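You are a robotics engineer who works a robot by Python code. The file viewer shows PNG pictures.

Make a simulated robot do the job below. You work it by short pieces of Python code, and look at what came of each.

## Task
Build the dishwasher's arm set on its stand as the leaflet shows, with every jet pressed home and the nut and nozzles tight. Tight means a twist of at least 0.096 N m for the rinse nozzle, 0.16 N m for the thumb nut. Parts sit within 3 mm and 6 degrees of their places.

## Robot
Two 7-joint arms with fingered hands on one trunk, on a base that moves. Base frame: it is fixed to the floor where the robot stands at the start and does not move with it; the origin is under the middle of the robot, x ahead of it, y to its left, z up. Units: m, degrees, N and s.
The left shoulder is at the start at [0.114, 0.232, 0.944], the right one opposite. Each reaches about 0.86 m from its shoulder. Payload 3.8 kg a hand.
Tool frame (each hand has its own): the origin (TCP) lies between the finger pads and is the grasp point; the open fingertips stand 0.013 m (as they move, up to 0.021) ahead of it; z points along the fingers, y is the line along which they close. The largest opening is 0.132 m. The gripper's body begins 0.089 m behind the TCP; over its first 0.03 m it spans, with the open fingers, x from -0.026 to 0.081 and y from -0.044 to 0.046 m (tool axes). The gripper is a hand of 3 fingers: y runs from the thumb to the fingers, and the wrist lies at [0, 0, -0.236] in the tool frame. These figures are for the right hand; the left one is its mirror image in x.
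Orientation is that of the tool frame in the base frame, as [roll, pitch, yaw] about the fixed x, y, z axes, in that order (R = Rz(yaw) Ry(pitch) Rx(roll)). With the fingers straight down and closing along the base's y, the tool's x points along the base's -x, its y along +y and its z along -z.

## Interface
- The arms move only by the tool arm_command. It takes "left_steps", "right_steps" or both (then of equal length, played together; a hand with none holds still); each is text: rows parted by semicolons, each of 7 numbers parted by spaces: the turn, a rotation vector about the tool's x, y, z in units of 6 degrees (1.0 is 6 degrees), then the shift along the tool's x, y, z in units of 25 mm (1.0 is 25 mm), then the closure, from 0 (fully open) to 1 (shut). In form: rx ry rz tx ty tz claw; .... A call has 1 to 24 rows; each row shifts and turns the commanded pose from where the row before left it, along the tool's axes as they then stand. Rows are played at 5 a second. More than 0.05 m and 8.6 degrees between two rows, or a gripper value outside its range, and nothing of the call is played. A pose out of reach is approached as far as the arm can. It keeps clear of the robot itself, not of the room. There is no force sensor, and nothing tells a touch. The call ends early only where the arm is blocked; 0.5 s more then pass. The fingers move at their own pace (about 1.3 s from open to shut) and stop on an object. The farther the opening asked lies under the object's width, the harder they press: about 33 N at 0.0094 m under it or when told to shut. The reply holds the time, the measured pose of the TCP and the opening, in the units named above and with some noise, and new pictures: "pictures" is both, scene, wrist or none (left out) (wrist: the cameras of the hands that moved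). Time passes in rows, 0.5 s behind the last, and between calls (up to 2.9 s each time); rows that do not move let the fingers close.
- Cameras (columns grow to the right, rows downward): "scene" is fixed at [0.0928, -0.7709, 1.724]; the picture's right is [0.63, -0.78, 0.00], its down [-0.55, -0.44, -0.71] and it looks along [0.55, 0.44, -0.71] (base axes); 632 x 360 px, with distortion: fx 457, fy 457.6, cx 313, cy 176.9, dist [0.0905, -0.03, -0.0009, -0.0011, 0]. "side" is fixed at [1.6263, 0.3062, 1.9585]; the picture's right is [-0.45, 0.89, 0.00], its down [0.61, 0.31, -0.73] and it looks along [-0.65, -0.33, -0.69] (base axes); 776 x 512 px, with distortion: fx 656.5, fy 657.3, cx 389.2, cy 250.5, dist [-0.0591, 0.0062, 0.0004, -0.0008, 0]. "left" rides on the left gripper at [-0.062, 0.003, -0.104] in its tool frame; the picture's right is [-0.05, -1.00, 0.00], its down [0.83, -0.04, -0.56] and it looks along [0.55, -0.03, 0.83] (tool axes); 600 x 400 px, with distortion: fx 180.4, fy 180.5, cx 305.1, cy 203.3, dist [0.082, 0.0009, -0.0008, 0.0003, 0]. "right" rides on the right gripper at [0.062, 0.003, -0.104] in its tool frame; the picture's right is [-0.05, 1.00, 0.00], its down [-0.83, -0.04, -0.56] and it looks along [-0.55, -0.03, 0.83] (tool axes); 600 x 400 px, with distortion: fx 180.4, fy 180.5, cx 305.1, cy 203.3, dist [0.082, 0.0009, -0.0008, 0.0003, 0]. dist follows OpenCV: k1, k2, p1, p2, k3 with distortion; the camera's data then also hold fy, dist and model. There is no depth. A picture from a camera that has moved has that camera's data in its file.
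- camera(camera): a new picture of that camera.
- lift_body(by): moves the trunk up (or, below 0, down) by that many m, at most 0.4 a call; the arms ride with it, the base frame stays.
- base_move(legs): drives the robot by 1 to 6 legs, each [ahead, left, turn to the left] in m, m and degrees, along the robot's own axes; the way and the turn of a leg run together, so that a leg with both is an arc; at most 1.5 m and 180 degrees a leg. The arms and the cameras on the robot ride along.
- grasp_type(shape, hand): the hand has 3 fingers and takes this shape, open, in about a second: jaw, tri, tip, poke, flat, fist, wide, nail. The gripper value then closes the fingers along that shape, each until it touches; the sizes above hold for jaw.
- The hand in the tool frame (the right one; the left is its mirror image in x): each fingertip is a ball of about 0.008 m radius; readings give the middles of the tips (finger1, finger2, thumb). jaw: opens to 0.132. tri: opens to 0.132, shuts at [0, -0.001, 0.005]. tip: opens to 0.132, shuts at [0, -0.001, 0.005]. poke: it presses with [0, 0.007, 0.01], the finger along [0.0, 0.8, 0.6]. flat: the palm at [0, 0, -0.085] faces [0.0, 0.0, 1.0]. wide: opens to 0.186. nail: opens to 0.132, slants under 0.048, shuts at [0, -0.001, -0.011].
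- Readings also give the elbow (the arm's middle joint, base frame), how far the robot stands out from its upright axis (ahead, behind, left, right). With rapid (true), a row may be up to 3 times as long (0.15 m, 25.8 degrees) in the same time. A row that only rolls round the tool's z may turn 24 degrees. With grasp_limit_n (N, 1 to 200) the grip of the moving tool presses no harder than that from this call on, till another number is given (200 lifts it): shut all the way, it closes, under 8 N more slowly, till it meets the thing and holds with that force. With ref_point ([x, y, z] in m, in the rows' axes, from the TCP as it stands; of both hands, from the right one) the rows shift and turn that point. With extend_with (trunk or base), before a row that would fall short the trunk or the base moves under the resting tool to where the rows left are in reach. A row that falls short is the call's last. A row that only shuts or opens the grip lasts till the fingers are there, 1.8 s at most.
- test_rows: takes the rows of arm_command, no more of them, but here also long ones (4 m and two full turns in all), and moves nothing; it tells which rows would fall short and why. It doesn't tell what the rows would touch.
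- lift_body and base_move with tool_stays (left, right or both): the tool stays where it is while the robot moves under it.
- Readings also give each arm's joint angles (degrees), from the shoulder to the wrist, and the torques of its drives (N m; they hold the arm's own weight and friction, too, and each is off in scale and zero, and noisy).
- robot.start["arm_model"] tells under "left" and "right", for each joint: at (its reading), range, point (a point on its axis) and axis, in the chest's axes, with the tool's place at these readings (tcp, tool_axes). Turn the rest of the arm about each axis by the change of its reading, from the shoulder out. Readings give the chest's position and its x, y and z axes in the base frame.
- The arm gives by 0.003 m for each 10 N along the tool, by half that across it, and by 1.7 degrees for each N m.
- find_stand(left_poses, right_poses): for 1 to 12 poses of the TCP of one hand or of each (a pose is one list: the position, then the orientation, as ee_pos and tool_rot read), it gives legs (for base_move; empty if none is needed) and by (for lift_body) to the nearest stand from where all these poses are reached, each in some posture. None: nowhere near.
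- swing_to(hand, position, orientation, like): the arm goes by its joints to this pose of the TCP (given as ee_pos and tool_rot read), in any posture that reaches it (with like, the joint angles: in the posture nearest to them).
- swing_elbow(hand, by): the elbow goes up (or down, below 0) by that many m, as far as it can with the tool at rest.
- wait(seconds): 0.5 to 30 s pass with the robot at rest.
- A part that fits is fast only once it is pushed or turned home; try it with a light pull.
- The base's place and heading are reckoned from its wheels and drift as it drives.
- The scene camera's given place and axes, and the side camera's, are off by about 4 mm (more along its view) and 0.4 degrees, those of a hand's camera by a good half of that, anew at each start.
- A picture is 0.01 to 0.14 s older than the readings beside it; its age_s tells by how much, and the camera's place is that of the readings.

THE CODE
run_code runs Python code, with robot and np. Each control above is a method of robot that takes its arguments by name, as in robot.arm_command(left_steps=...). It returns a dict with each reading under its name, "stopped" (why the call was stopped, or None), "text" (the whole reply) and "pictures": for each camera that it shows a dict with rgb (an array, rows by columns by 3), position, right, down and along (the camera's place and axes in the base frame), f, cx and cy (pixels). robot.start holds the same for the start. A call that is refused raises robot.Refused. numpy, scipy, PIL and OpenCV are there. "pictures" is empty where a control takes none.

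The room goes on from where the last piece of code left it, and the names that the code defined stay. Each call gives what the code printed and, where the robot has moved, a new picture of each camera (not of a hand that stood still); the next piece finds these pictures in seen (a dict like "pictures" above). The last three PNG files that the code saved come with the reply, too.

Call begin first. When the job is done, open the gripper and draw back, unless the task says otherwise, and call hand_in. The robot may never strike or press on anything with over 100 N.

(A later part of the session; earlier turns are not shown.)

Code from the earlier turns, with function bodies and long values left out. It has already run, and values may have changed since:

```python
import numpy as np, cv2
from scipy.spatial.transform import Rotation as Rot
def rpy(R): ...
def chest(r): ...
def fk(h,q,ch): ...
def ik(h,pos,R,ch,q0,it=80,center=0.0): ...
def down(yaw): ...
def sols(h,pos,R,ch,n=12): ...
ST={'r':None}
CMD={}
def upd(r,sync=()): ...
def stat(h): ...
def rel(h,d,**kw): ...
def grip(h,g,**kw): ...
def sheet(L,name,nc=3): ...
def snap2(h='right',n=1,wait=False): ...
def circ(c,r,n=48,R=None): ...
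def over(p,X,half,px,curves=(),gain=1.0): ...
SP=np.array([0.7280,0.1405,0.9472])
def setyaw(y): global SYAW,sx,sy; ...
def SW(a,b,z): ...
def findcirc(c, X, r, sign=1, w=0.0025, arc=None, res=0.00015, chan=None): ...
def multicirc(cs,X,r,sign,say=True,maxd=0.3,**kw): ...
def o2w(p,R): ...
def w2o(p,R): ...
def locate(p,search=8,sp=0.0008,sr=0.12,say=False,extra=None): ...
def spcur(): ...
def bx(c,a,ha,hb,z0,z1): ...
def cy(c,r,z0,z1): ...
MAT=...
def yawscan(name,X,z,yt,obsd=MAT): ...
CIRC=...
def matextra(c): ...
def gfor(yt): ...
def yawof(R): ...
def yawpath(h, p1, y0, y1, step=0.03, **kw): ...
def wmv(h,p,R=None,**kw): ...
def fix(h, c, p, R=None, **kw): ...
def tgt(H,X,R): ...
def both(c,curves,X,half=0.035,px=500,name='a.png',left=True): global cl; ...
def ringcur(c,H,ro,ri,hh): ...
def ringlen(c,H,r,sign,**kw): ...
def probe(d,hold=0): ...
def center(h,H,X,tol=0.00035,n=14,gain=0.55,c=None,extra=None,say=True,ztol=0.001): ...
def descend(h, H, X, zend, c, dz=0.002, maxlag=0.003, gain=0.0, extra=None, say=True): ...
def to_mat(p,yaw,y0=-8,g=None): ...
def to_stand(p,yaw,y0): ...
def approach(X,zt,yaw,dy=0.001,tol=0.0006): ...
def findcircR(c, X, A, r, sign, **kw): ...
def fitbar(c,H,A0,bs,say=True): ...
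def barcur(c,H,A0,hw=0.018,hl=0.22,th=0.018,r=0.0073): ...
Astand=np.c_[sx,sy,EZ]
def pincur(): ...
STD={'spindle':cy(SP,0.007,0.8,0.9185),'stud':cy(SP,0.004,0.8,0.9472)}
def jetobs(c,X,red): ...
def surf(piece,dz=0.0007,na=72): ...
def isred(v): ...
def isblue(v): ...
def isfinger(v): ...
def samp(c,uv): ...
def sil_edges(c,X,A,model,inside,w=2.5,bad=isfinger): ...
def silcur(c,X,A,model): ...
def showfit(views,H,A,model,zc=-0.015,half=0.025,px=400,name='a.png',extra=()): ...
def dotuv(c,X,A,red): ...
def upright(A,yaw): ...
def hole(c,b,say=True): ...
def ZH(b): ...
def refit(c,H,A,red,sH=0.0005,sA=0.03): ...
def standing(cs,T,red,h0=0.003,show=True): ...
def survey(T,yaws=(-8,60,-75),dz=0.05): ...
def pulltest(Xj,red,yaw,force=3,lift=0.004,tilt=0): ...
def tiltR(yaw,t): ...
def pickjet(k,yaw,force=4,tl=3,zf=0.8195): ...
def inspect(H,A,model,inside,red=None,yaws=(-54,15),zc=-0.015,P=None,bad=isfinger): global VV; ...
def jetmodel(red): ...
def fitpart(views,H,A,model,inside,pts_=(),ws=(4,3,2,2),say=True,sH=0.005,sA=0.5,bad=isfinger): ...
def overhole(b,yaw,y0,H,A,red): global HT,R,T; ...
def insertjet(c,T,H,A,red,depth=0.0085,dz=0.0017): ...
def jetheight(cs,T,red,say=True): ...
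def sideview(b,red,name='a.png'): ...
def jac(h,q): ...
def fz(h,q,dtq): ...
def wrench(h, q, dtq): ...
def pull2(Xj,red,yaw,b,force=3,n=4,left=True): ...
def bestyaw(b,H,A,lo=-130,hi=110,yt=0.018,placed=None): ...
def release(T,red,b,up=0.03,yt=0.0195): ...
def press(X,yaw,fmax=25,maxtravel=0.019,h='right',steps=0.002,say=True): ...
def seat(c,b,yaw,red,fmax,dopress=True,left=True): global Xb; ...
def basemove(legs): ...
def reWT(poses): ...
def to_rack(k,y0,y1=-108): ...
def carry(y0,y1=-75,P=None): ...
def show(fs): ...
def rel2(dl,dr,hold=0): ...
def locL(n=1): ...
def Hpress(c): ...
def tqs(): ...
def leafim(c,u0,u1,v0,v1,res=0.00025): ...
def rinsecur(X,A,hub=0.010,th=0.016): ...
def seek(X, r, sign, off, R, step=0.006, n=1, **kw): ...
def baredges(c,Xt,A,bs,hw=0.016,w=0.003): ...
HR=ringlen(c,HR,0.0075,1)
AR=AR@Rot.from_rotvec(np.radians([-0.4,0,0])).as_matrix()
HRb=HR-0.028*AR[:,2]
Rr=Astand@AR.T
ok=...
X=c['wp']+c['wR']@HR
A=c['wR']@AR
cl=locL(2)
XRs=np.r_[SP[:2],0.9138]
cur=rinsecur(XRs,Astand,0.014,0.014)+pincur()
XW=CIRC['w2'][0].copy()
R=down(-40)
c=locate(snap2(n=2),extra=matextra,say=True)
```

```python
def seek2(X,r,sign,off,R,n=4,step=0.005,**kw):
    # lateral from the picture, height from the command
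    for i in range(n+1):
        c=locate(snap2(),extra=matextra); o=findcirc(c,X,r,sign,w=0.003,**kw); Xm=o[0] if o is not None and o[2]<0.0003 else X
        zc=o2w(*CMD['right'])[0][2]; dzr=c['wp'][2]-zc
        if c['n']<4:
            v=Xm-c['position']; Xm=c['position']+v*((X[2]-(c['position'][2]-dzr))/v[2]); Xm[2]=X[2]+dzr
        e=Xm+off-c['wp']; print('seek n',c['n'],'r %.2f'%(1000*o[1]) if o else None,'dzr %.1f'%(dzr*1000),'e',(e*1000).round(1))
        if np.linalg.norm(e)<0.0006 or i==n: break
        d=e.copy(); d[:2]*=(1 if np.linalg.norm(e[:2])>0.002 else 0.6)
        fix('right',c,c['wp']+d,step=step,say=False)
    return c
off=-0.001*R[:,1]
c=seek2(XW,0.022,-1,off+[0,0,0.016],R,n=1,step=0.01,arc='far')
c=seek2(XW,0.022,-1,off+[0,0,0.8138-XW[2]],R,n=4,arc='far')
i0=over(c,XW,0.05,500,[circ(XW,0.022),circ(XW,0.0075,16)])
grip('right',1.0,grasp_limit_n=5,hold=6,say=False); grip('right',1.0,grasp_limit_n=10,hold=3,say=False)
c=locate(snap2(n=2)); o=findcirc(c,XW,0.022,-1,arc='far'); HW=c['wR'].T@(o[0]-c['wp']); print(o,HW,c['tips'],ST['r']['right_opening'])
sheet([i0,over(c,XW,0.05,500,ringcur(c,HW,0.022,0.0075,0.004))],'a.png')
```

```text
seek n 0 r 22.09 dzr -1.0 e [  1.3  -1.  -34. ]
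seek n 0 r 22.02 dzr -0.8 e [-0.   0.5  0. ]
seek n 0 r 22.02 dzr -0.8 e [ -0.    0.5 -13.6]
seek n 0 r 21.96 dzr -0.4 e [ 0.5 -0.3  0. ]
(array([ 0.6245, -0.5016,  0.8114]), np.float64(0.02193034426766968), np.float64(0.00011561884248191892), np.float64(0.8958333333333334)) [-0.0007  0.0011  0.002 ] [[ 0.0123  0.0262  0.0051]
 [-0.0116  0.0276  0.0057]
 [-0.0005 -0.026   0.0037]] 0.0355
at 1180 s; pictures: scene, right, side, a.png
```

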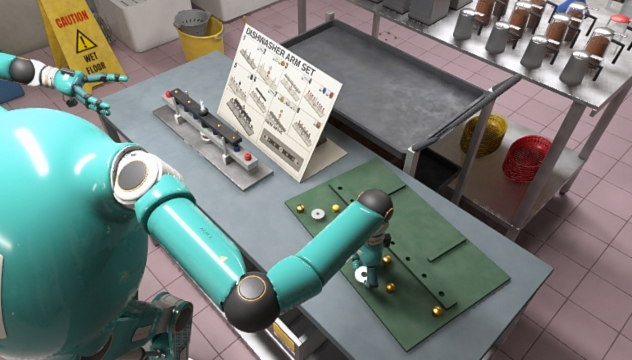

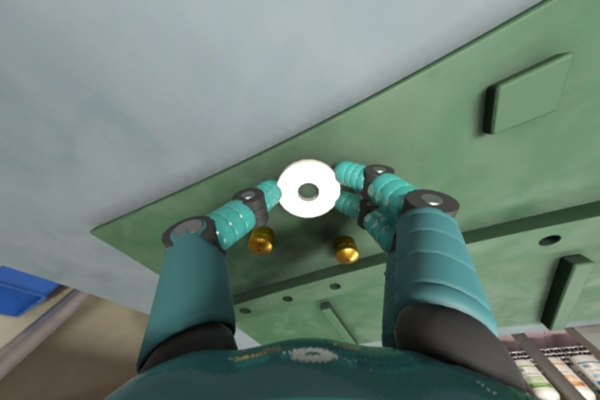

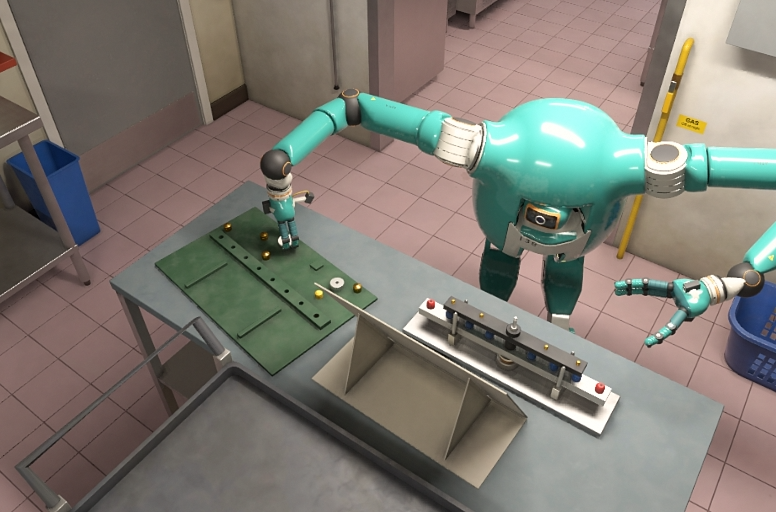

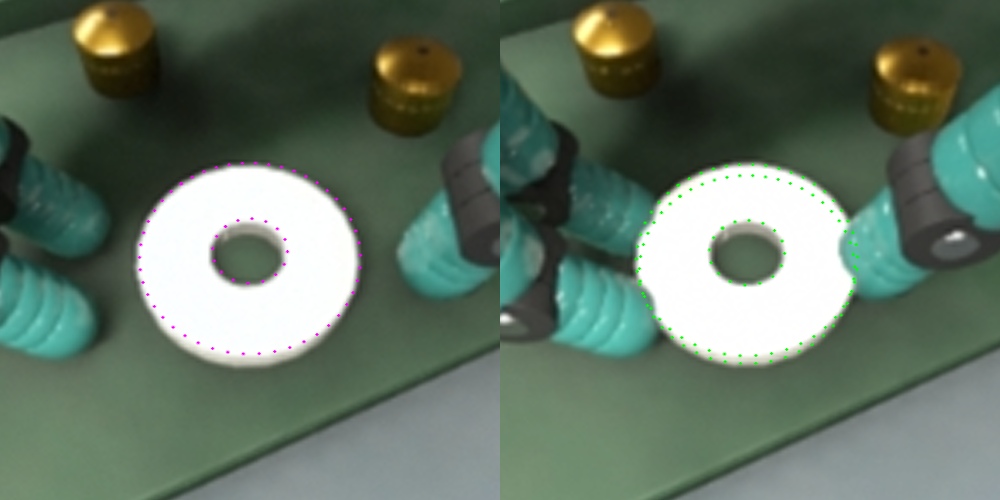

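```python
CIRC.pop('w2'); MAT.pop('w2')
rel('right',[0,0,0.012],step=0.003,say=False); rel('right',[0,0,0.04],step=0.01,say=False)
c=locate(snap2(n=2)); H1=ringlen(c,HW,0.022,-1,arc='far'); print((H1-HW)*1000,c['tips'],ST['r']['right_opening']); i0=over(c,c['wp']+c['wR']@HW,0.04,500,ringcur(c,HW,0.022,0.0075,0.004))
if np.linalg.norm(H1-HW)<0.002:
    wmv('right',[0.65,-0.40,0.96],say=False,step=0.02); wmv('right',[0.67,-0.10,0.99],say=False,step=0.02); wmv('right',SP+[0,0,0.035],say=False,step=0.02)
    c=locate(snap2(n=2),say=True); H1=ringlen(c,HW,0.022,-1,arc='far'); print((H1-HW)*1000,c['tips']); cl=locL(2); X=c['wp']+c['wR']@HW; cur=ringcur(c,HW,0.022,0.0075,0.004)
    sheet([i0,over(c,X,0.04,500,cur),over(cl,X,0.04,500,cur)],'a.png',3)
```

```text
circle (array([ 0.6249, -0.5015,  0.8636]), np.float64(0.021926480998769565), np.float64(2.637412949271431e-05), np.float64(0.8958333333333334))
[-0.023  -0.0464  0.    ] [[ 0.0123  0.0262  0.0051]
 [-0.0116  0.0276  0.0057]
 [-0.0005 -0.026   0.0037]] 0.0355
loc right n 118 res 0.08 dev mm [ 0.4 -0.7 -0.2] deg [-0.02  0.01 -0.04] tcp [0.7086 0.0627 0.9862]
circle (array([0.7101, 0.0629, 0.9842]), np.float64(0.021866364216847522), np.float64(0.00012732369217508324), np.float64(0.8958333333333334))
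[-0.2909  0.0588  0.0004] [[ 0.0123  0.0262  0.0051]
 [-0.0116  0.0276  0.0057]
 [-0.0005 -0.026   0.0037]]
at 1190 s; pictures: scene, right, side, a.png
```

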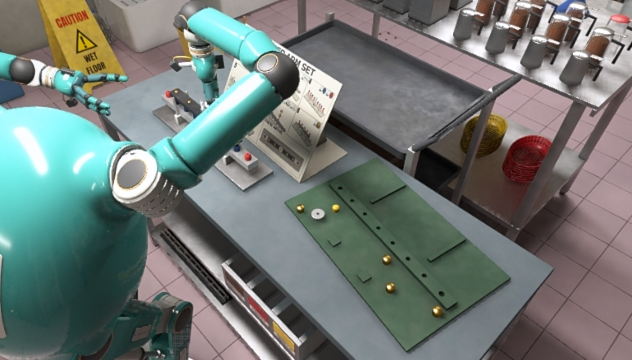

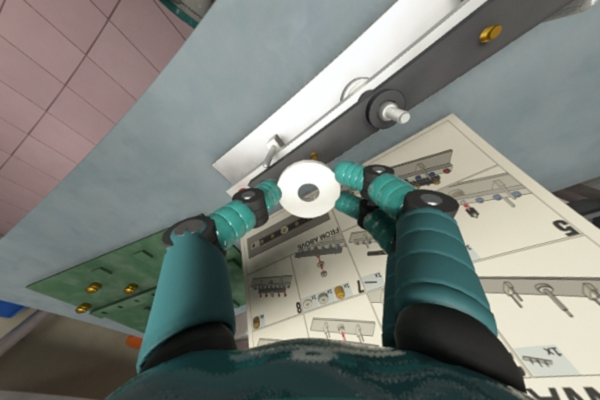

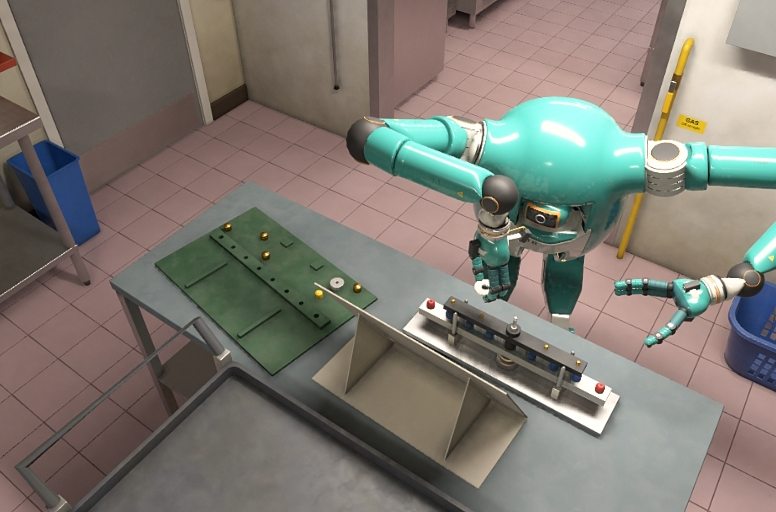

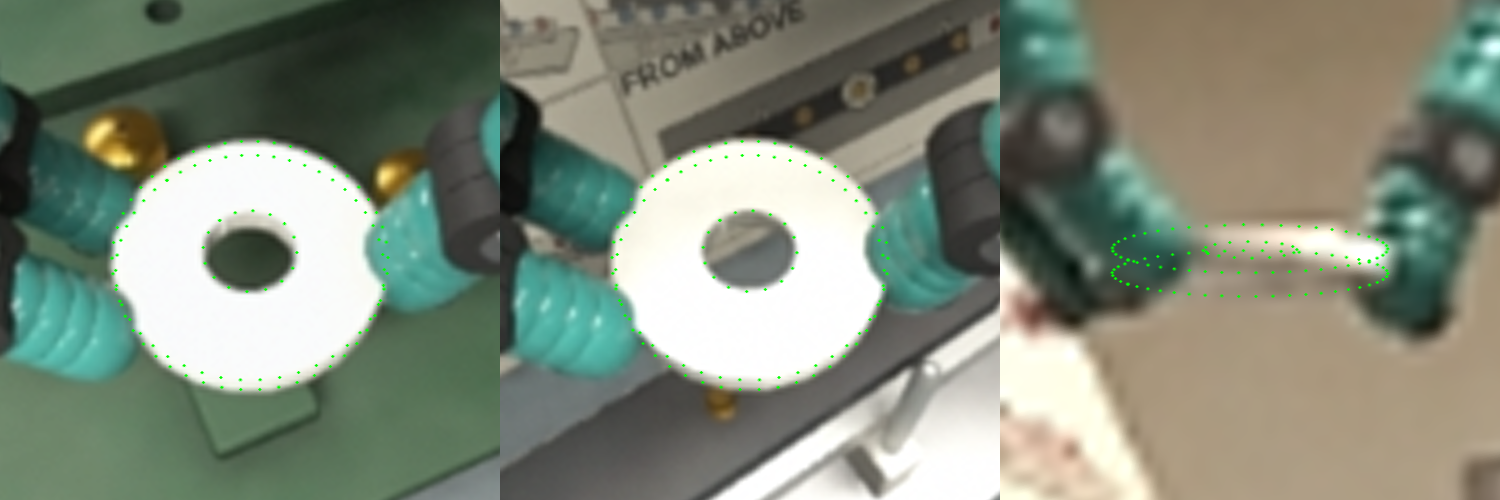

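```python
print(ST['r']['text']); print(o2w(*CMD['right'])[0],SP)
```

```text
time_s: 1189.6
left_ee_pos: [0.5996, 0.3555, 0.9406]
left_tool_rot: [-179.8, -74.8, -54.1]
left_opening: 0.1305
left_shape: jaw
left_fingertips: [[-0.0128, 0.074, 0.0053], [0.0123, 0.074, 0.0042], [-0.0005, -0.0753, 0.0039]]
left_joint angles: [108.1, 109.3, -107.5, 131.8, 19.9, 28.5, -36.1]
left_joint torques: [7.02, 2.72, 5.91, -0.48, 0.26, 0.53, -0.2]
left_elbow: [0.224, 0.6326, 1.1566]
right_ee_pos: [0.7098, 0.0618, 0.9857]
right_tool_rot: [179.8, 0.0, 139.9]
right_opening: 0.0351
right_shape: jaw
right_fingertips: [[0.0123, 0.0262, 0.0051], [-0.0116, 0.0276, 0.0057], [-0.0005, -0.026, 0.0037]]
right_joint angles: [-41.4, 146.7, 90.3, 106.6, 115.6, -88.6, 34.8]
right_joint torques: [12.62, -2.32, 6.63, -2.23, -0.1, 0.16, 0.11]
right_elbow: [0.6538, -0.234, 1.2157]
right hand out of reach, approached as far as the arm can: row 9 (row 9: joint 2 at its end (1 is at the shoulder); short by 0.004 m and 0.0 degrees)
right joints allow a turn about the tool's z of: [140.0, -200.0]
trunk travel left (down, up): [-0.375, 0.106]
robot x, y, heading: [0.2522, 0.0669, 18.2]
stands out: [0.502, 0.28, 0.621, 0.479]
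chest position: [0.2935, 0.0822, 1.0764]
chest axes: [[0.8504, 0.2749, -0.4486], [-0.3075, 0.9515, 0.0001], [0.4269, 0.1378, 0.8937]]
[0.728  0.1405 0.9822] [0.728  0.1405 0.9472]
at 1190 s; pictures: none, as the robot has not moved
```

```python
_upd0=upd
def upd(r,sync=()):
    out=_upd0(r,sync)
    if 'out of reach' in r['text'] and not sync:
        print([l for l in r['text'].split('\n') if 'out of reach' in l]); _upd0(r,('left',) if 'left hand out' in r['text'] else ('right',)); raise RuntimeError('short')
    return out
upd(ST['r'],sync=('right',)); print(o2w(*CMD['right'])[0],rpy(o2w(*CMD['right'])[1]))
print(robot.start['arm_model']['right']['range'])
wmv('right',[0.67,-0.10,1.0],down(-40),step=0.02); wmv('right',[0.64,-0.30,1.0],down(-40),step=0.02)
ch=chest(ST['r']); q0=np.array(ST['r']['right_joint angles']); print(fk('right',q0,ch)[0],CMD['right'][0])
for q in sols('right',*CMD['right'],ch,n=20): print(np.round(q,0))
```

```text
[0.7092 0.0632 0.9859] [179.8      0.     139.9162]
[[-66.0, 170.0], [-23.0, 147.0], [-147.0, 147.0], [2.0, 144.0], [-164.0, 164.0], [-115.0, 115.0], [-172.0, 172.0]]
right t=1191.8 p=[ 0.6691 -0.102   0.9988] rpy=[-180.    -0.1  139.8] open=0.035 q=[-36.2, 115.8, 89.5, 125.4, 118.8, -96.4, 25.2] err_mm=[-1.4 -0.6 -1. ] errdeg=[ 0.1  0.1 -0.2]
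right t=1194.5 p=[ 0.6373 -0.3033  0.9989] rpy=[-180.    -0.1  139.8] open=0.0355 q=[-43.6, 81.7, 94.8, 123.8, 111.8, -109.4, -9.1] err_mm=[-3.2 -1.9 -0.9] errdeg=[ 0.1  0.1 -0.2]
[ 0.6368 -0.3037  0.9992] [ 0.6405 -0.3014  0.9998]
Traceback (most recent call last):
  File "code142", line 11, in <module>
    for q in sols('right',*CMD['right'],ch,n=20): print(np.round(q,0))
                                                        ~~~~~~~~^^^^^
ValueError: setting an array element with a sequence. The requested array has an inhomogeneous shape after 1 dimensions. The detected shape was (3,) + inhomogeneous part.
at 1194 s; pictures: scene, right, side
```

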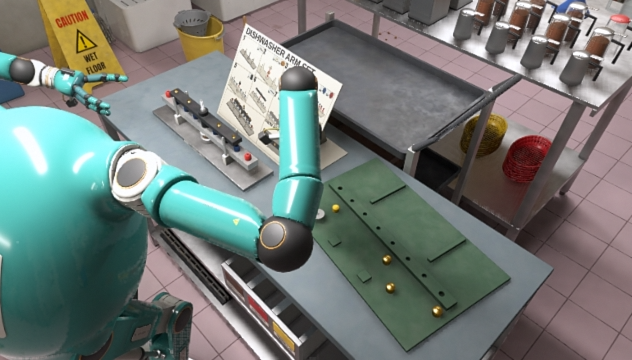

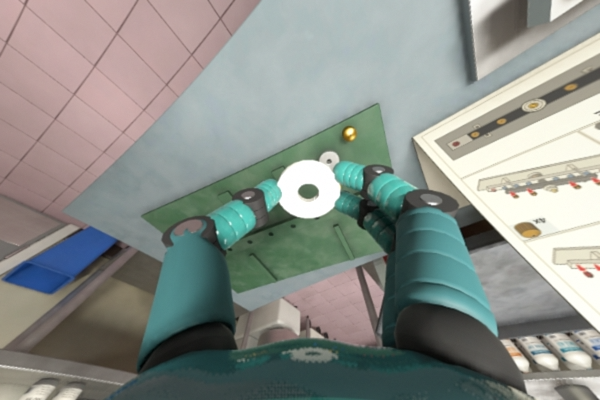

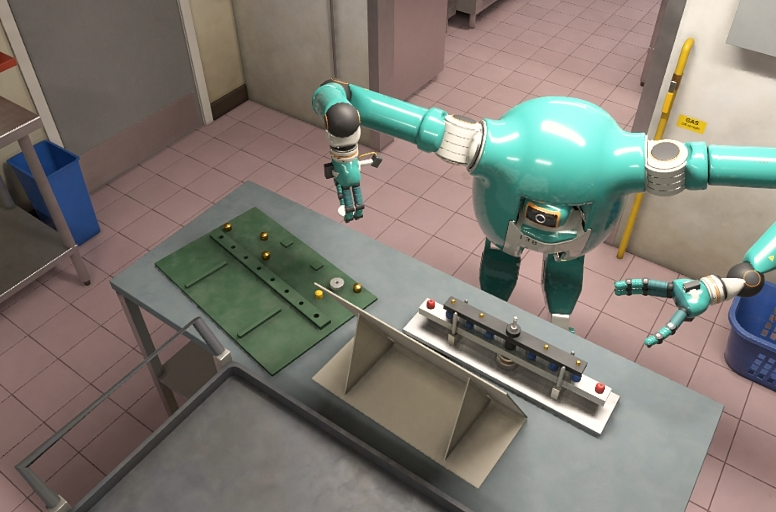

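```python
am=robot.start['arm_model']['right']; print(np.array(am['axis']).round(2),am['at'])
def ikq(h,p,R,ch,q0):
    o=ik(h,p,R,ch,np.array(q0,float)); return o
o=ikq('right',*CMD['right'],ch,[125,120,-75,124,112,-109,-9]); print(o)
def pathdev(h,qa,qb,ch,n=21):
    P=[fk(h,qa+(qb-qa)*t,ch) for t in np.linspace(0,1,n)]
    return np.array([p[0]-P[0][0] for p in P]),np.array([np.degrees(np.arccos(-p[1][2,2])) for p in P])
for pw in ([0.64,-0.30,1.0],[0.66,-0.2,1.0],[0.66,-0.15,1.0],[0.66,-0.10,1.0]):
    p,R_=w2o(pw,down(-40)); qa=np.array(ikq('right',p,R_,ch,q0)[0]); 
    for seed in ([125,205-qa[1],-75,qa[3],qa[4],qa[5],qa[6]],):
        o=ikq('right',p,R_,ch,seed); qb=np.array(o[0]); D,tl=pathdev('right',qa,qb,ch); print(pw,qa.round(0),qb.round(0),o[1:],'dev',(D.min(0)*1000).round(0),(D.max(0)*1000).round(0),'tilt',tl.max().round(1))
```

```text
[[ 0.   -0.96  0.3 ]
 [-0.63 -0.23 -0.74]
 [-0.49 -0.62  0.61]
 [-0.85  0.5  -0.18]
 [ 0.27  0.7   0.65]
 [-0.61  0.65 -0.45]
 [ 0.6   0.   -0.8 ]] [50.92, 146.68, 33.74, 99.85, -22.84, 111.16, 139.12]
(array([ 124.999 ,  140.6711,  -78.3647,  127.8649,  113.6469, -104.5713,  -14.8283]), np.float64(3.4817068802261544e-06), np.float64(6.328871165098292), array([ 0.3919, -0.4434,  1.1498]))
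code143:7: RuntimeWarning: invalid value encountered in arccos
  return np.array([p[0]-P[0][0] for p in P]),np.array([np.degrees(np.arccos(-p[1][2,2])) for p in P])
[0.64, -0.3, 1.0] [ -44.   82.   95.  123.  112. -109.   -9.] [ 125.  141.  -78.  128.  114. -105.  -15.] (np.float64(8.485053758730242e-07), np.float64(6.333613843700817), array([ 0.3919, -0.4435,  1.1496])) dev [  0.  -0. -33.] [ 56. 113.  36.] tilt nan
[0.66, -0.2, 1.0] [ -44.   98.   95.  127.  116. -102.    9.] [ 125.  124.  -75.  133.  118. -100.    7.] (np.float64(6.6323597699821e-07), np.float64(10.907710231448391), array([ 0.4802, -0.4308,  1.1705])) dev [  0.  -1. -21.] [17. 44.  7.] tilt nan
[0.66, -0.15, 1.0] [-44. 106.  96. 128. 117. -99.  18.] [126. 115. -73. 135. 119. -98.  18.] (np.float64(6.21046775099526e-07), np.float64(9.118067236335634), array([ 0.5274, -0.4131,  1.1793])) dev [ -0.  -2. -14.] [10.  9.  0.] tilt nan
[0.66, -0.1, 1.0] [-44. 116.  97. 127. 118. -96.  27.] [127. 105. -72. 135. 120. -96.  28.] (np.float64(0.00018831845814839534), np.float64(9.065646496364508), array([ 0.5761, -0.3844,  1.1882])) dev [ -0. -30.  -9.] [12.  0.  0.] tilt nan
at 1194 s; pictures: none, as the robot has not moved
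```

```python
def unflip(pw=(0.66,-0.14,1.0),yaw=-40):
    wmv('right',pw,down(yaw),step=0.02,say=False); ch=chest(ST['r']); qa=np.array(ST['r']['right_joint angles']); p,R_=w2o(pw,down(yaw))
    if qa[0]>50: return
    qb=np.array(ik('right',p,R_,ch,np.array([qa[0]+170,221-qa[1],qa[2]-170,qa[3]+6,qa[4],qa[5],qa[6]]))[0]); D=np.array([fk('right',qa+(qb-qa)*t,ch)[0]-p for t in np.linspace(0,1,21)])
    print(qa,qb.round(0),np.abs(D).max()); assert np.abs(D).max()<0.03
    r=robot.swing_to(hand='right',position=[float(x) for x in p],orientation=[float(x) for x in rpy(R_)],like=[float(x) for x in qb]); upd(r); CMD['right']=(p,R_); print(r['stopped']); stat('right')
unflip()
c=locate(snap2(n=2),say=True); H1=ringlen(c,HW,0.022,-1,arc='far'); print((H1-HW)*1000,c['tips'])
```

```text
[-40.9 107.8  93.8 128.4 118.2 -99.   20.8] [129. 113. -76. 135. 119. -98.  20.] 0.012559905736407084
Traceback (most recent call last):
  File "code144", line 7, in <module>
    unflip()
    ~~~~~~^^
  File "code144", line 6, in unflip
    r=robot.swing_to(hand='right',position=[float(x) for x in p],orientation=[float(x) for x in rpy(R_)],like=[float(x) for x in qb]); upd(r); CMD['right']=(p,R_); print(r['stopped']); stat('right')
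Refused: it found no way there; nothing moved
at 1197 s; pictures: scene, right, side
```

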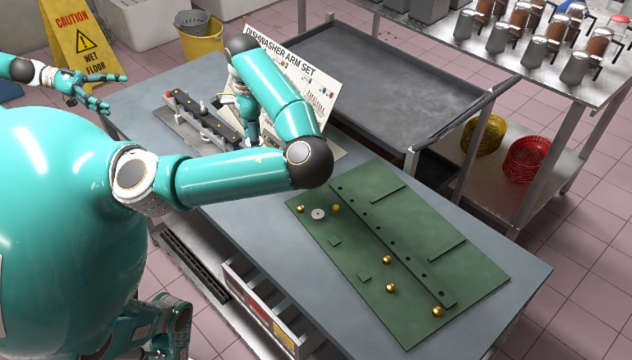

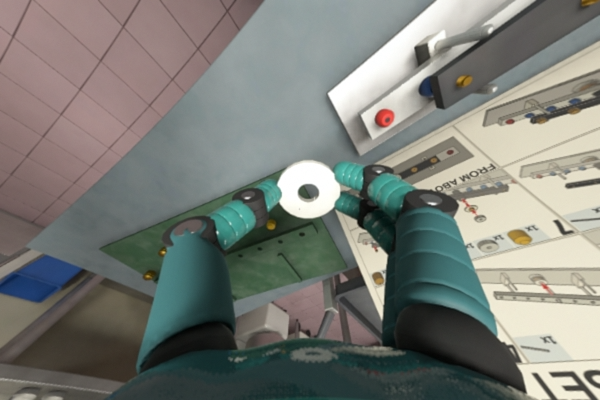

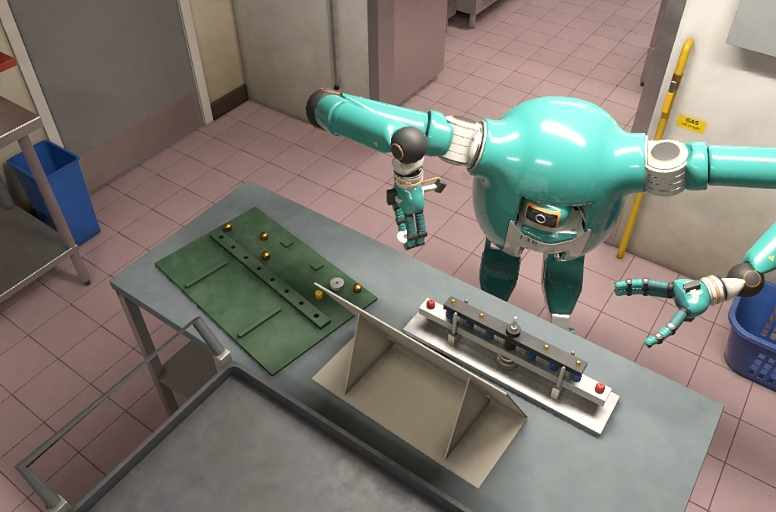

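```python
def swstage(pw,yaw,dq1,lim=0.03):
    ch=chest(ST['r']); qa=np.array(ST['r']['right_joint angles']); p,R_=w2o(pw,down(yaw))
    qb=np.array(ik('right',p,R_,ch,np.array([qa[0]+dq1,110.5,qa[2]-dq1,qa[3]+2,qa[4],qa[5],qa[6]]))[0]); p0=fk('right',qa,ch)[0]; D=np.array([fk('right',qa+(qb-qa)*t,ch)[0]-(p0+(p-p0)*t) for t in np.linspace(0,1,21)])
    print(qa,qb.round(0),np.abs(D).max()); assert np.abs(D).max()<lim
    try: r=robot.swing_to(hand='right',position=[float(x) for x in p],orientation=[float(x) for x in rpy(R_)],like=[float(x) for x in qb])
    except robot.Refused as e: print('refused',e); return False
    upd(r); CMD['right']=(p,R_); print(r['stopped']); stat('right'); return True
ok=swstage((0.66,-0.13,1.0),-40,60)
if ok: ok=swstage((0.66,-0.13,1.0),-40,60)
if ok: ok=swstage((0.66,-0.12,1.0),-40,45)
```

```text
[-40.9 107.8  93.8 128.4 118.2 -99.   20.8] [ 20. 110.  35. 129. 121. -99.  22.] 0.0027995044125384005
None
[-20.3 109.9  75.7 127.4 120.1 -99.4  21.8] [  41.  108.   17.  131.  123. -101.   24.] 0.0026449310469469633
None
[  24.8  109.2   33.4  128.9  122.6 -100.5   22.9] [  71.  105.  -10.  132.  122. -103.   27.] 0.0028927626655634864
None
at 1204 s; pictures: scene, right, side
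```

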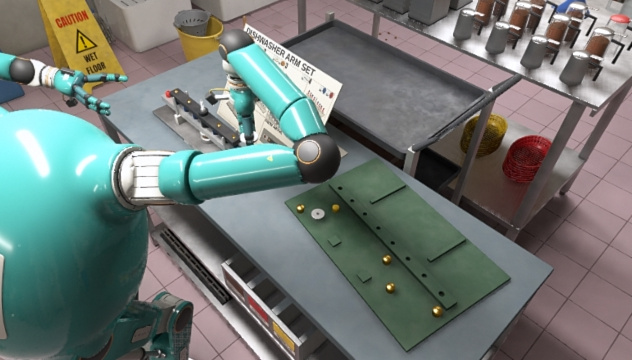

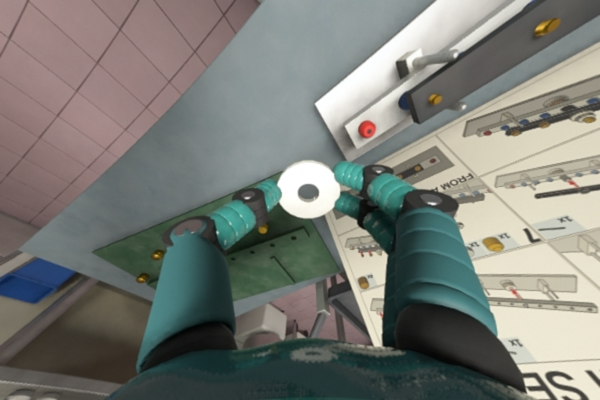

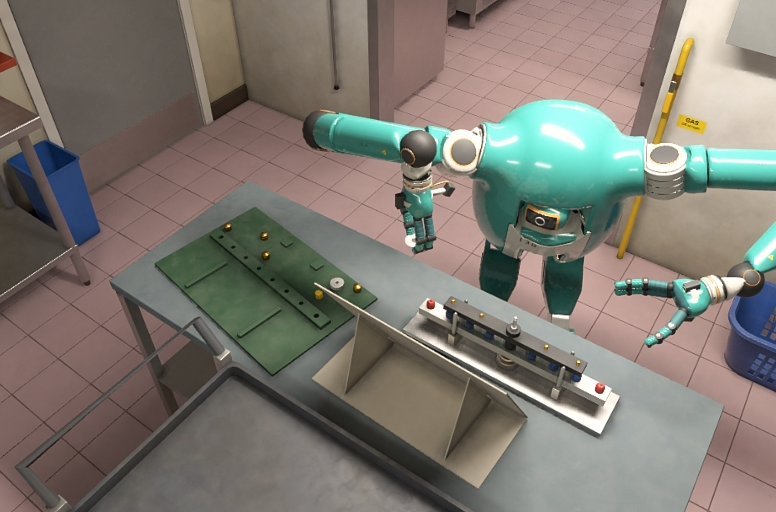

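```python
print(ST['r']['right_joint angles'])
for i in range(3):
    if ST['r']['right_joint angles'][0]>95: break
    if not swstage((0.67,-0.11,1.0),-40,45): break
print(ST['r']['right_joint angles'])
if ST['r']['right_joint angles'][0]>60:
    wmv('right',[0.69,0.0,0.99],down(-40),step=0.02); wmv('right',SP+[0,0,0.035],down(-40),step=0.02)
    c=locate(snap2(n=2),say=True); H1=ringlen(c,HW,0.022,-1,arc='far'); print((H1-HW)*1000,c['tips']); cl=locL(2); X=c['wp']+c['wR']@HW; cur=ringcur(c,HW,0.022,0.0075,0.004)
    sheet([over(c,X,0.04,500,cur),over(cl,X,0.04,500,cur)],'a.png',3)
```

```text
[70.8, 104.0, -9.4, 131.8, 122.1, -104.1, 27.8]
[  70.8  104.    -9.4  131.8  122.1 -104.1   27.8] [114. 106. -56. 132. 121. -99.  26.] 0.0016444826207449165
None
[112.7, 105.8, -55.2, 132.0, 120.8, -99.8, 26.1]
right t=1207.9 p=[ 0.6896 -0.0011  0.9889] rpy=[-179.8   -0.1  140. ] open=0.0347 q=[114.7, 80.6, -58.1, 125.1, 113.1, -100.4, 42.7] err_mm=[-0.9  0.3 -0.9] errdeg=[-0.1  0.2  0. ]
right t=1209.9 p=[0.7294 0.1398 0.9812] rpy=[-179.8   -0.1  140. ] open=0.0347 q=[119.8, 54.3, -64.9, 102.2, 103.9, -101.2, 44.9] err_mm=[ 0.8  0.7 -0.8] errdeg=[-0.1  0.2  0. ]
loc right n 95 res 0.09 dev mm [ 0.6 -0.4 -1. ] deg [-0.09 -0.1   0.01] tcp [0.7276 0.1406 0.9807]
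circle (array([0.7295, 0.1407, 0.9787]), np.float64(0.021642372133268153), np.float64(0.00013225842455686677), np.float64(0.9166666666666666))
[-0.6532  0.1422  0.0006] [[ 0.012   0.0251  0.0048]
 [-0.0115  0.0268  0.0047]
 [-0.0005 -0.026   0.0037]]
at 1210 s; pictures: scene, right, side, a.png
```

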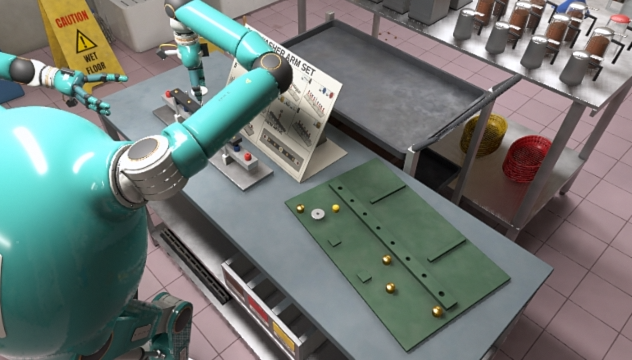

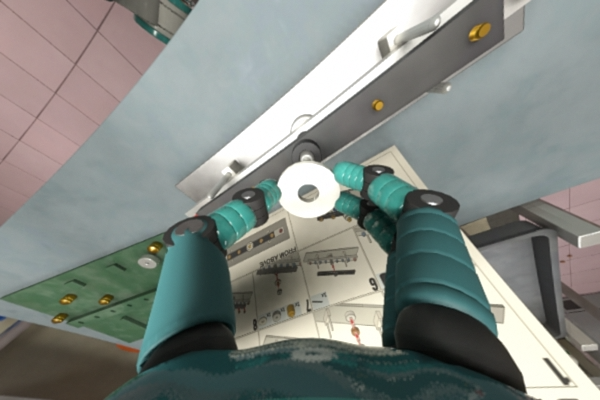

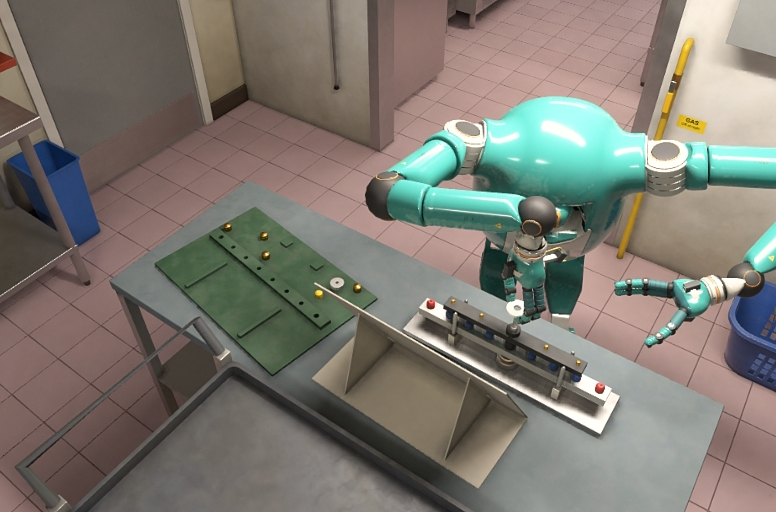

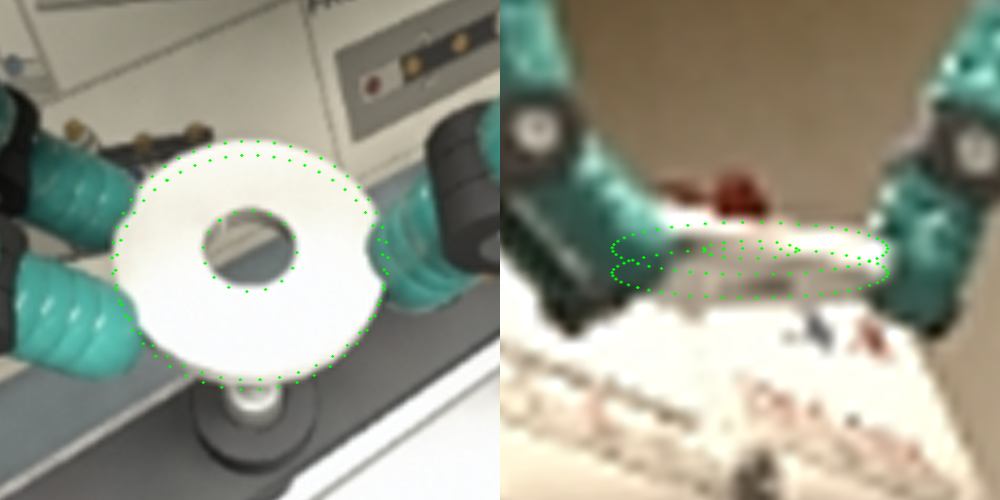

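```python
HW=ringlen(c,HW,0.0075,1,w=0.002); print(HW); HWb=HW+[0,0,0.004]
c=center('right',HWb,SP+[0,0,0.005],tol=0.0008,n=4)
c,ok=descend('right',HWb,SP,0.9225,c,dz=0.008,gain=0.5,maxlag=0.003)
c=center('right',HWb,np.r_[SP[:2],0.9208],tol=0.00035,n=8,c=c)
both(c,ringcur(c,HW,0.022,0.0075,0.004)+spcur()[:2],np.r_[SP[:2],0.925])
```

```text
circle (array([0.7294, 0.1407, 0.9787]), np.float64(0.007312831719948745), np.float64(0.0001365688494634155), np.float64(1.0))
[-0.0014  0.0012  0.002 ]
center [1.44, 0.47] err [-0.35  0.31 -0.25] n 85 res 0.07
  z 0.9446 lag 0.2 lat [ 0.77 -0.06] tq [16.54, 2.98, 7.07, -0.69] open 0.0347
  z 0.9368 lag 0.4 lat [-0.69  0.3 ] tq [16.45, 2.86, 6.97, -1.19] open 0.0347
  z 0.9286 lag 0.2 lat [-0.73  0.41] tq [16.32, 3.05, 6.99, -0.62] open 0.0352
  z 0.9227 lag 0.2 lat [ 0.27 -0.41] tq [16.03, 3.58, 6.91, -0.96] open 0.0352
center [0.48, 0.3] err [ 0.14 -0.26 -0.65] n 70 res 0.06
loc left n 71 res 0.13 dev mm [-1.5  1.8  1.4] deg [-0.11 -0.37  0.2 ] tcp [0.5984 0.3597 0.9415]
at 1215 s; pictures: scene, right, side, a.png
```

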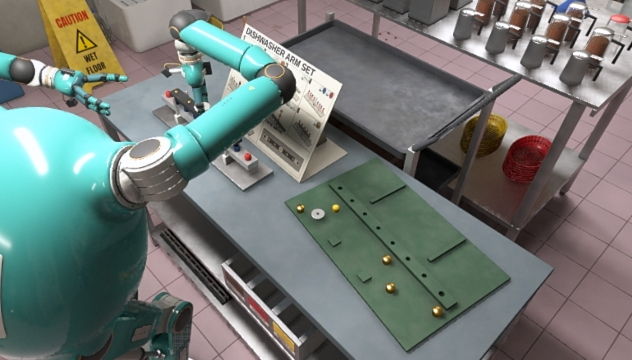

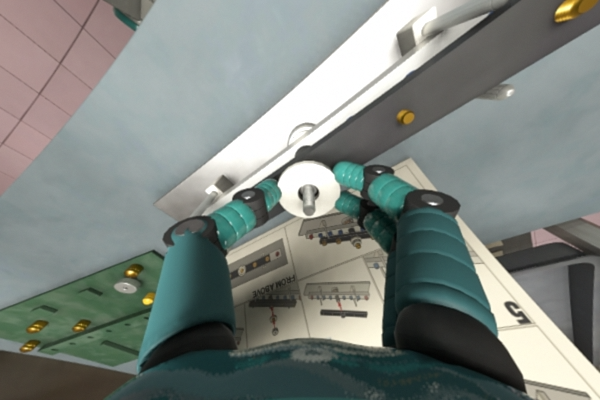

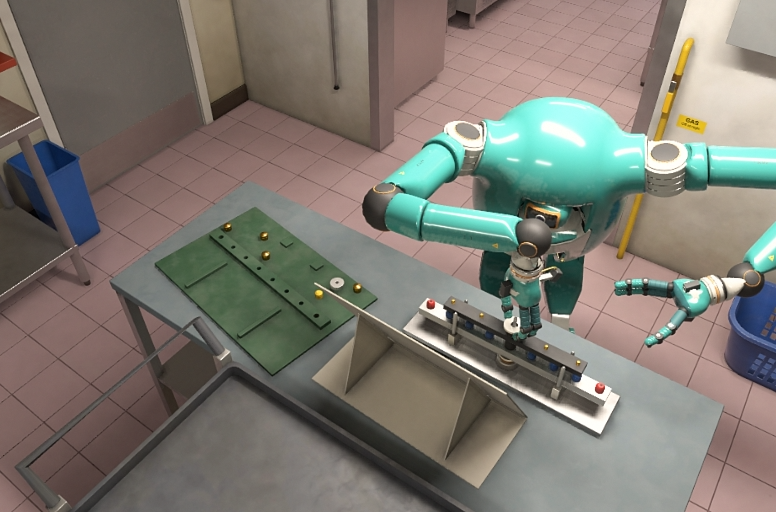

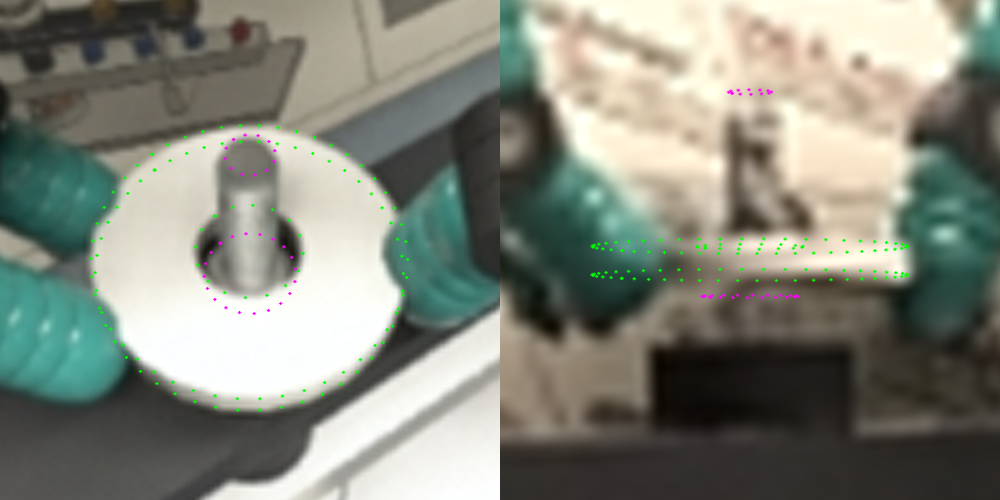

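```python
c,ok=descend('right',HWb,SP,0.9135,c,dz=0.0016,gain=0.3,maxlag=0.0025)
i0=over(c,np.r_[SP[:2],0.917],0.035,500,ringcur(c,HW,0.022,0.0075,0.004))
grip('right',1.0,grasp_limit_n=3,hold=2,say=False); grip('right',gfor(0.036),say=False,hold=3)
rel('right',[0,0,0.02],step=0.005,say=False); rel('right',[0,0,0.04],step=0.015,say=False)
c=locate(snap2(n=2),say=True); cl=locL(3); Xw=np.r_[SP[:2],0.917]
print(findcirc(c,Xw,0.022,-1,arc='far'))
cur=[circ(Xw,0.022),circ(Xw-[0,0,0.004],0.022),circ(SP,0.003,12)]
sheet([i0,over(c,Xw,0.035,500,cur),over(cl,Xw+[0,0,0.005],0.035,500,cur)],'a.png',3)
```

```text
z 0.9198 lag -0.1 lat [0.02 0.29] tq [16.21, 2.93, 6.98, -0.6] open 0.0352
  z 0.9180 lag -0.3 lat [ 0.56 -0.52] tq [16.22, 3.66, 6.98, -0.57] open 0.0352
  z 0.9169 lag 0.3 lat [ 0.52 -0.49] tq [16.33, 3.26, 6.81, -0.61] open 0.0352
  z 0.9148 lag -0.3 lat [-0.13  0.17] tq [16.38, 2.97, 7.0, -0.45] open 0.0352
  z 0.9137 lag 0.2 lat [-0.07  0.2 ] tq [16.39, 3.3, 7.07, -0.47] open 0.0352
loc right n 114 res 0.08 dev mm [ 0.4 -0.4 -0.8] deg [-0.04 -0.12  0.04] tcp [0.7265 0.1408 0.9794]
(array([0.7285, 0.141 , 0.917 ]), np.float64(0.022155344186391358), np.float64(2.8083355467846058e-05), np.float64(1.0))
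at 1222 s; pictures: scene, right, side, a.png
```

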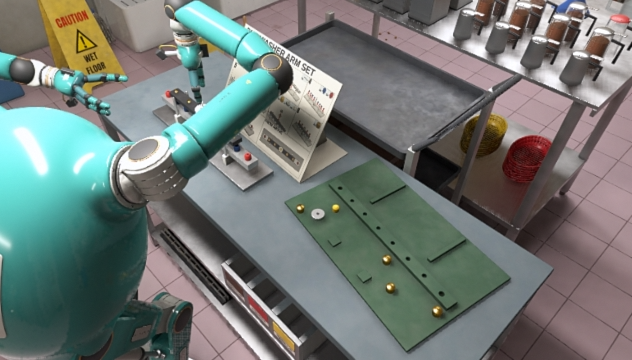

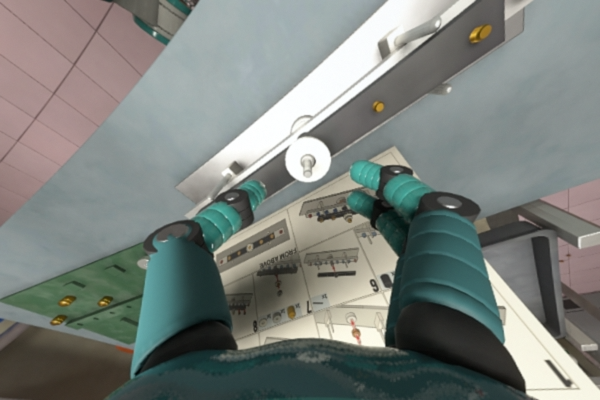

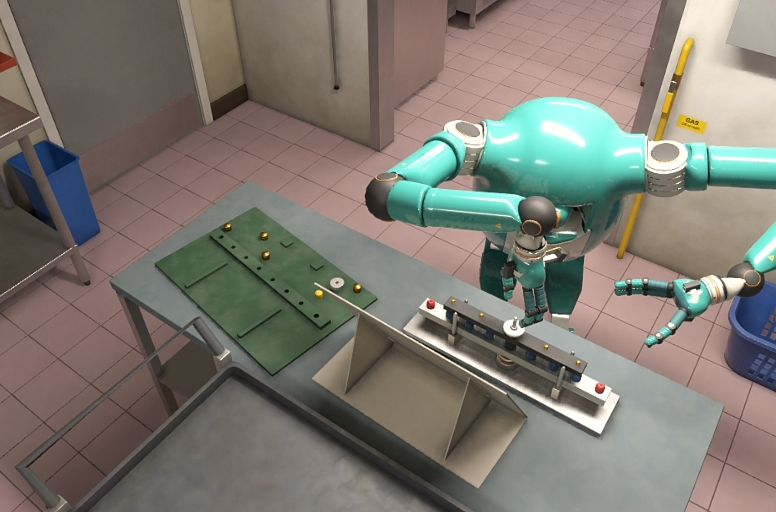

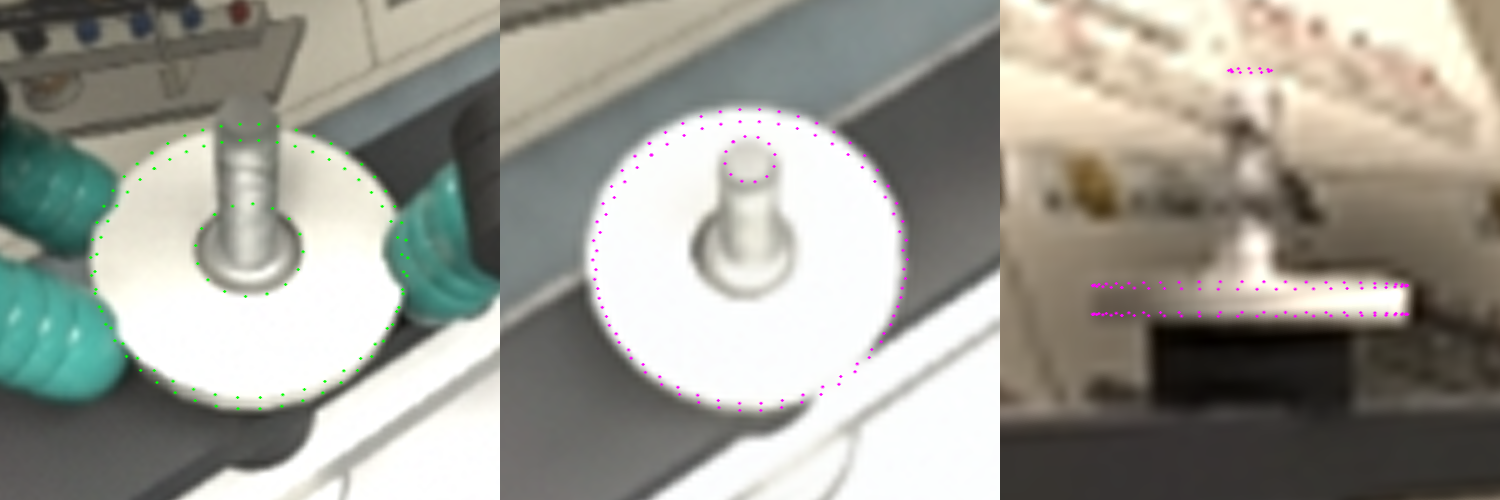

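```python
STD['w2']=cy(SP,0.022,0.913,0.917)
XN=CIRC['nut'][0].copy(); yawscan('nut',XN,0.8143,0.032)
wmv('right',[0.70,0.0,0.99],down(-40),say=False); wmv('right',[0.70,-0.25,0.94],down(-40),say=False)
VN=[]
for y in(-60,10,60):
    wmv('right',XN+[0,0,0.05],down(y),g=gfor(0.034),say=(y==60)); c=locate(snap2(n=3),say=True); VN.append(c)
XN,rn=multicirc(VN,XN,0.017,-1,arc='far'); print(multicirc(VN,XN,0.0042,1,w=0.002))
sheet([over(c,XN-[0,0,0.005],0.028,500,[circ(XN,0.017),circ(XN,0.0042,12),circ(XN-[0,0,0.012],0.017)],gain=0.9) for c in VN],'a.png',3)
```

```text
nut -170:-5 -160:-4 -150:-1 -140:-3 -130:-4 -120:-2 -110:-2 -100:-4 -90:-3 -80:1 -70:7 -60:14 -50:16 -40:10 -30:3 -20:-3 -10:-7 0:-7 10:-4 20:-6 30:-7 40:-6 50:-1 60:-1 70:-1 80:2 90:7 100:13 110:19 120:25 130:27 140:21 150:15 160:9 170:3
loc right n 0 res 0.00 dev mm [0. 0. 0.] deg [0. 0. 0.] tcp [ 0.6982 -0.3064  0.8618]
loc right n 20 res 0.10 dev mm [ 0.  -0.7 -0.8] deg [-0.05 -0.04  0.07] tcp [ 0.6979 -0.3073  0.8614]
right t=1231.7 p=[ 0.6997 -0.3086  0.8614] rpy=[ 180.     0.1 -119.9] open=0.0535 q=[99.0, 132.1, -88.9, 124.6, 103.4, -70.2, -119.2] err_mm=[ 0.9 -0.4 -1.8] errdeg=[ 0.1 -0.   0.1]
loc right n 18 res 0.09 dev mm [ 0.5 -1.2 -0.1] deg [ 0.07 -0.03 -0.05] tcp [ 0.6981 -0.308   0.8622]
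[ 0.6982 -0.3071  0.8106] dia 34.1 3 med px 0.52
[ 0.698  -0.307   0.8109] dia 8.6 3 med px 0.39
(array([ 0.698 , -0.307 ,  0.8109]), np.float64(0.004289537569957758))
at 1232 s; pictures: scene, right, side, a.png
```

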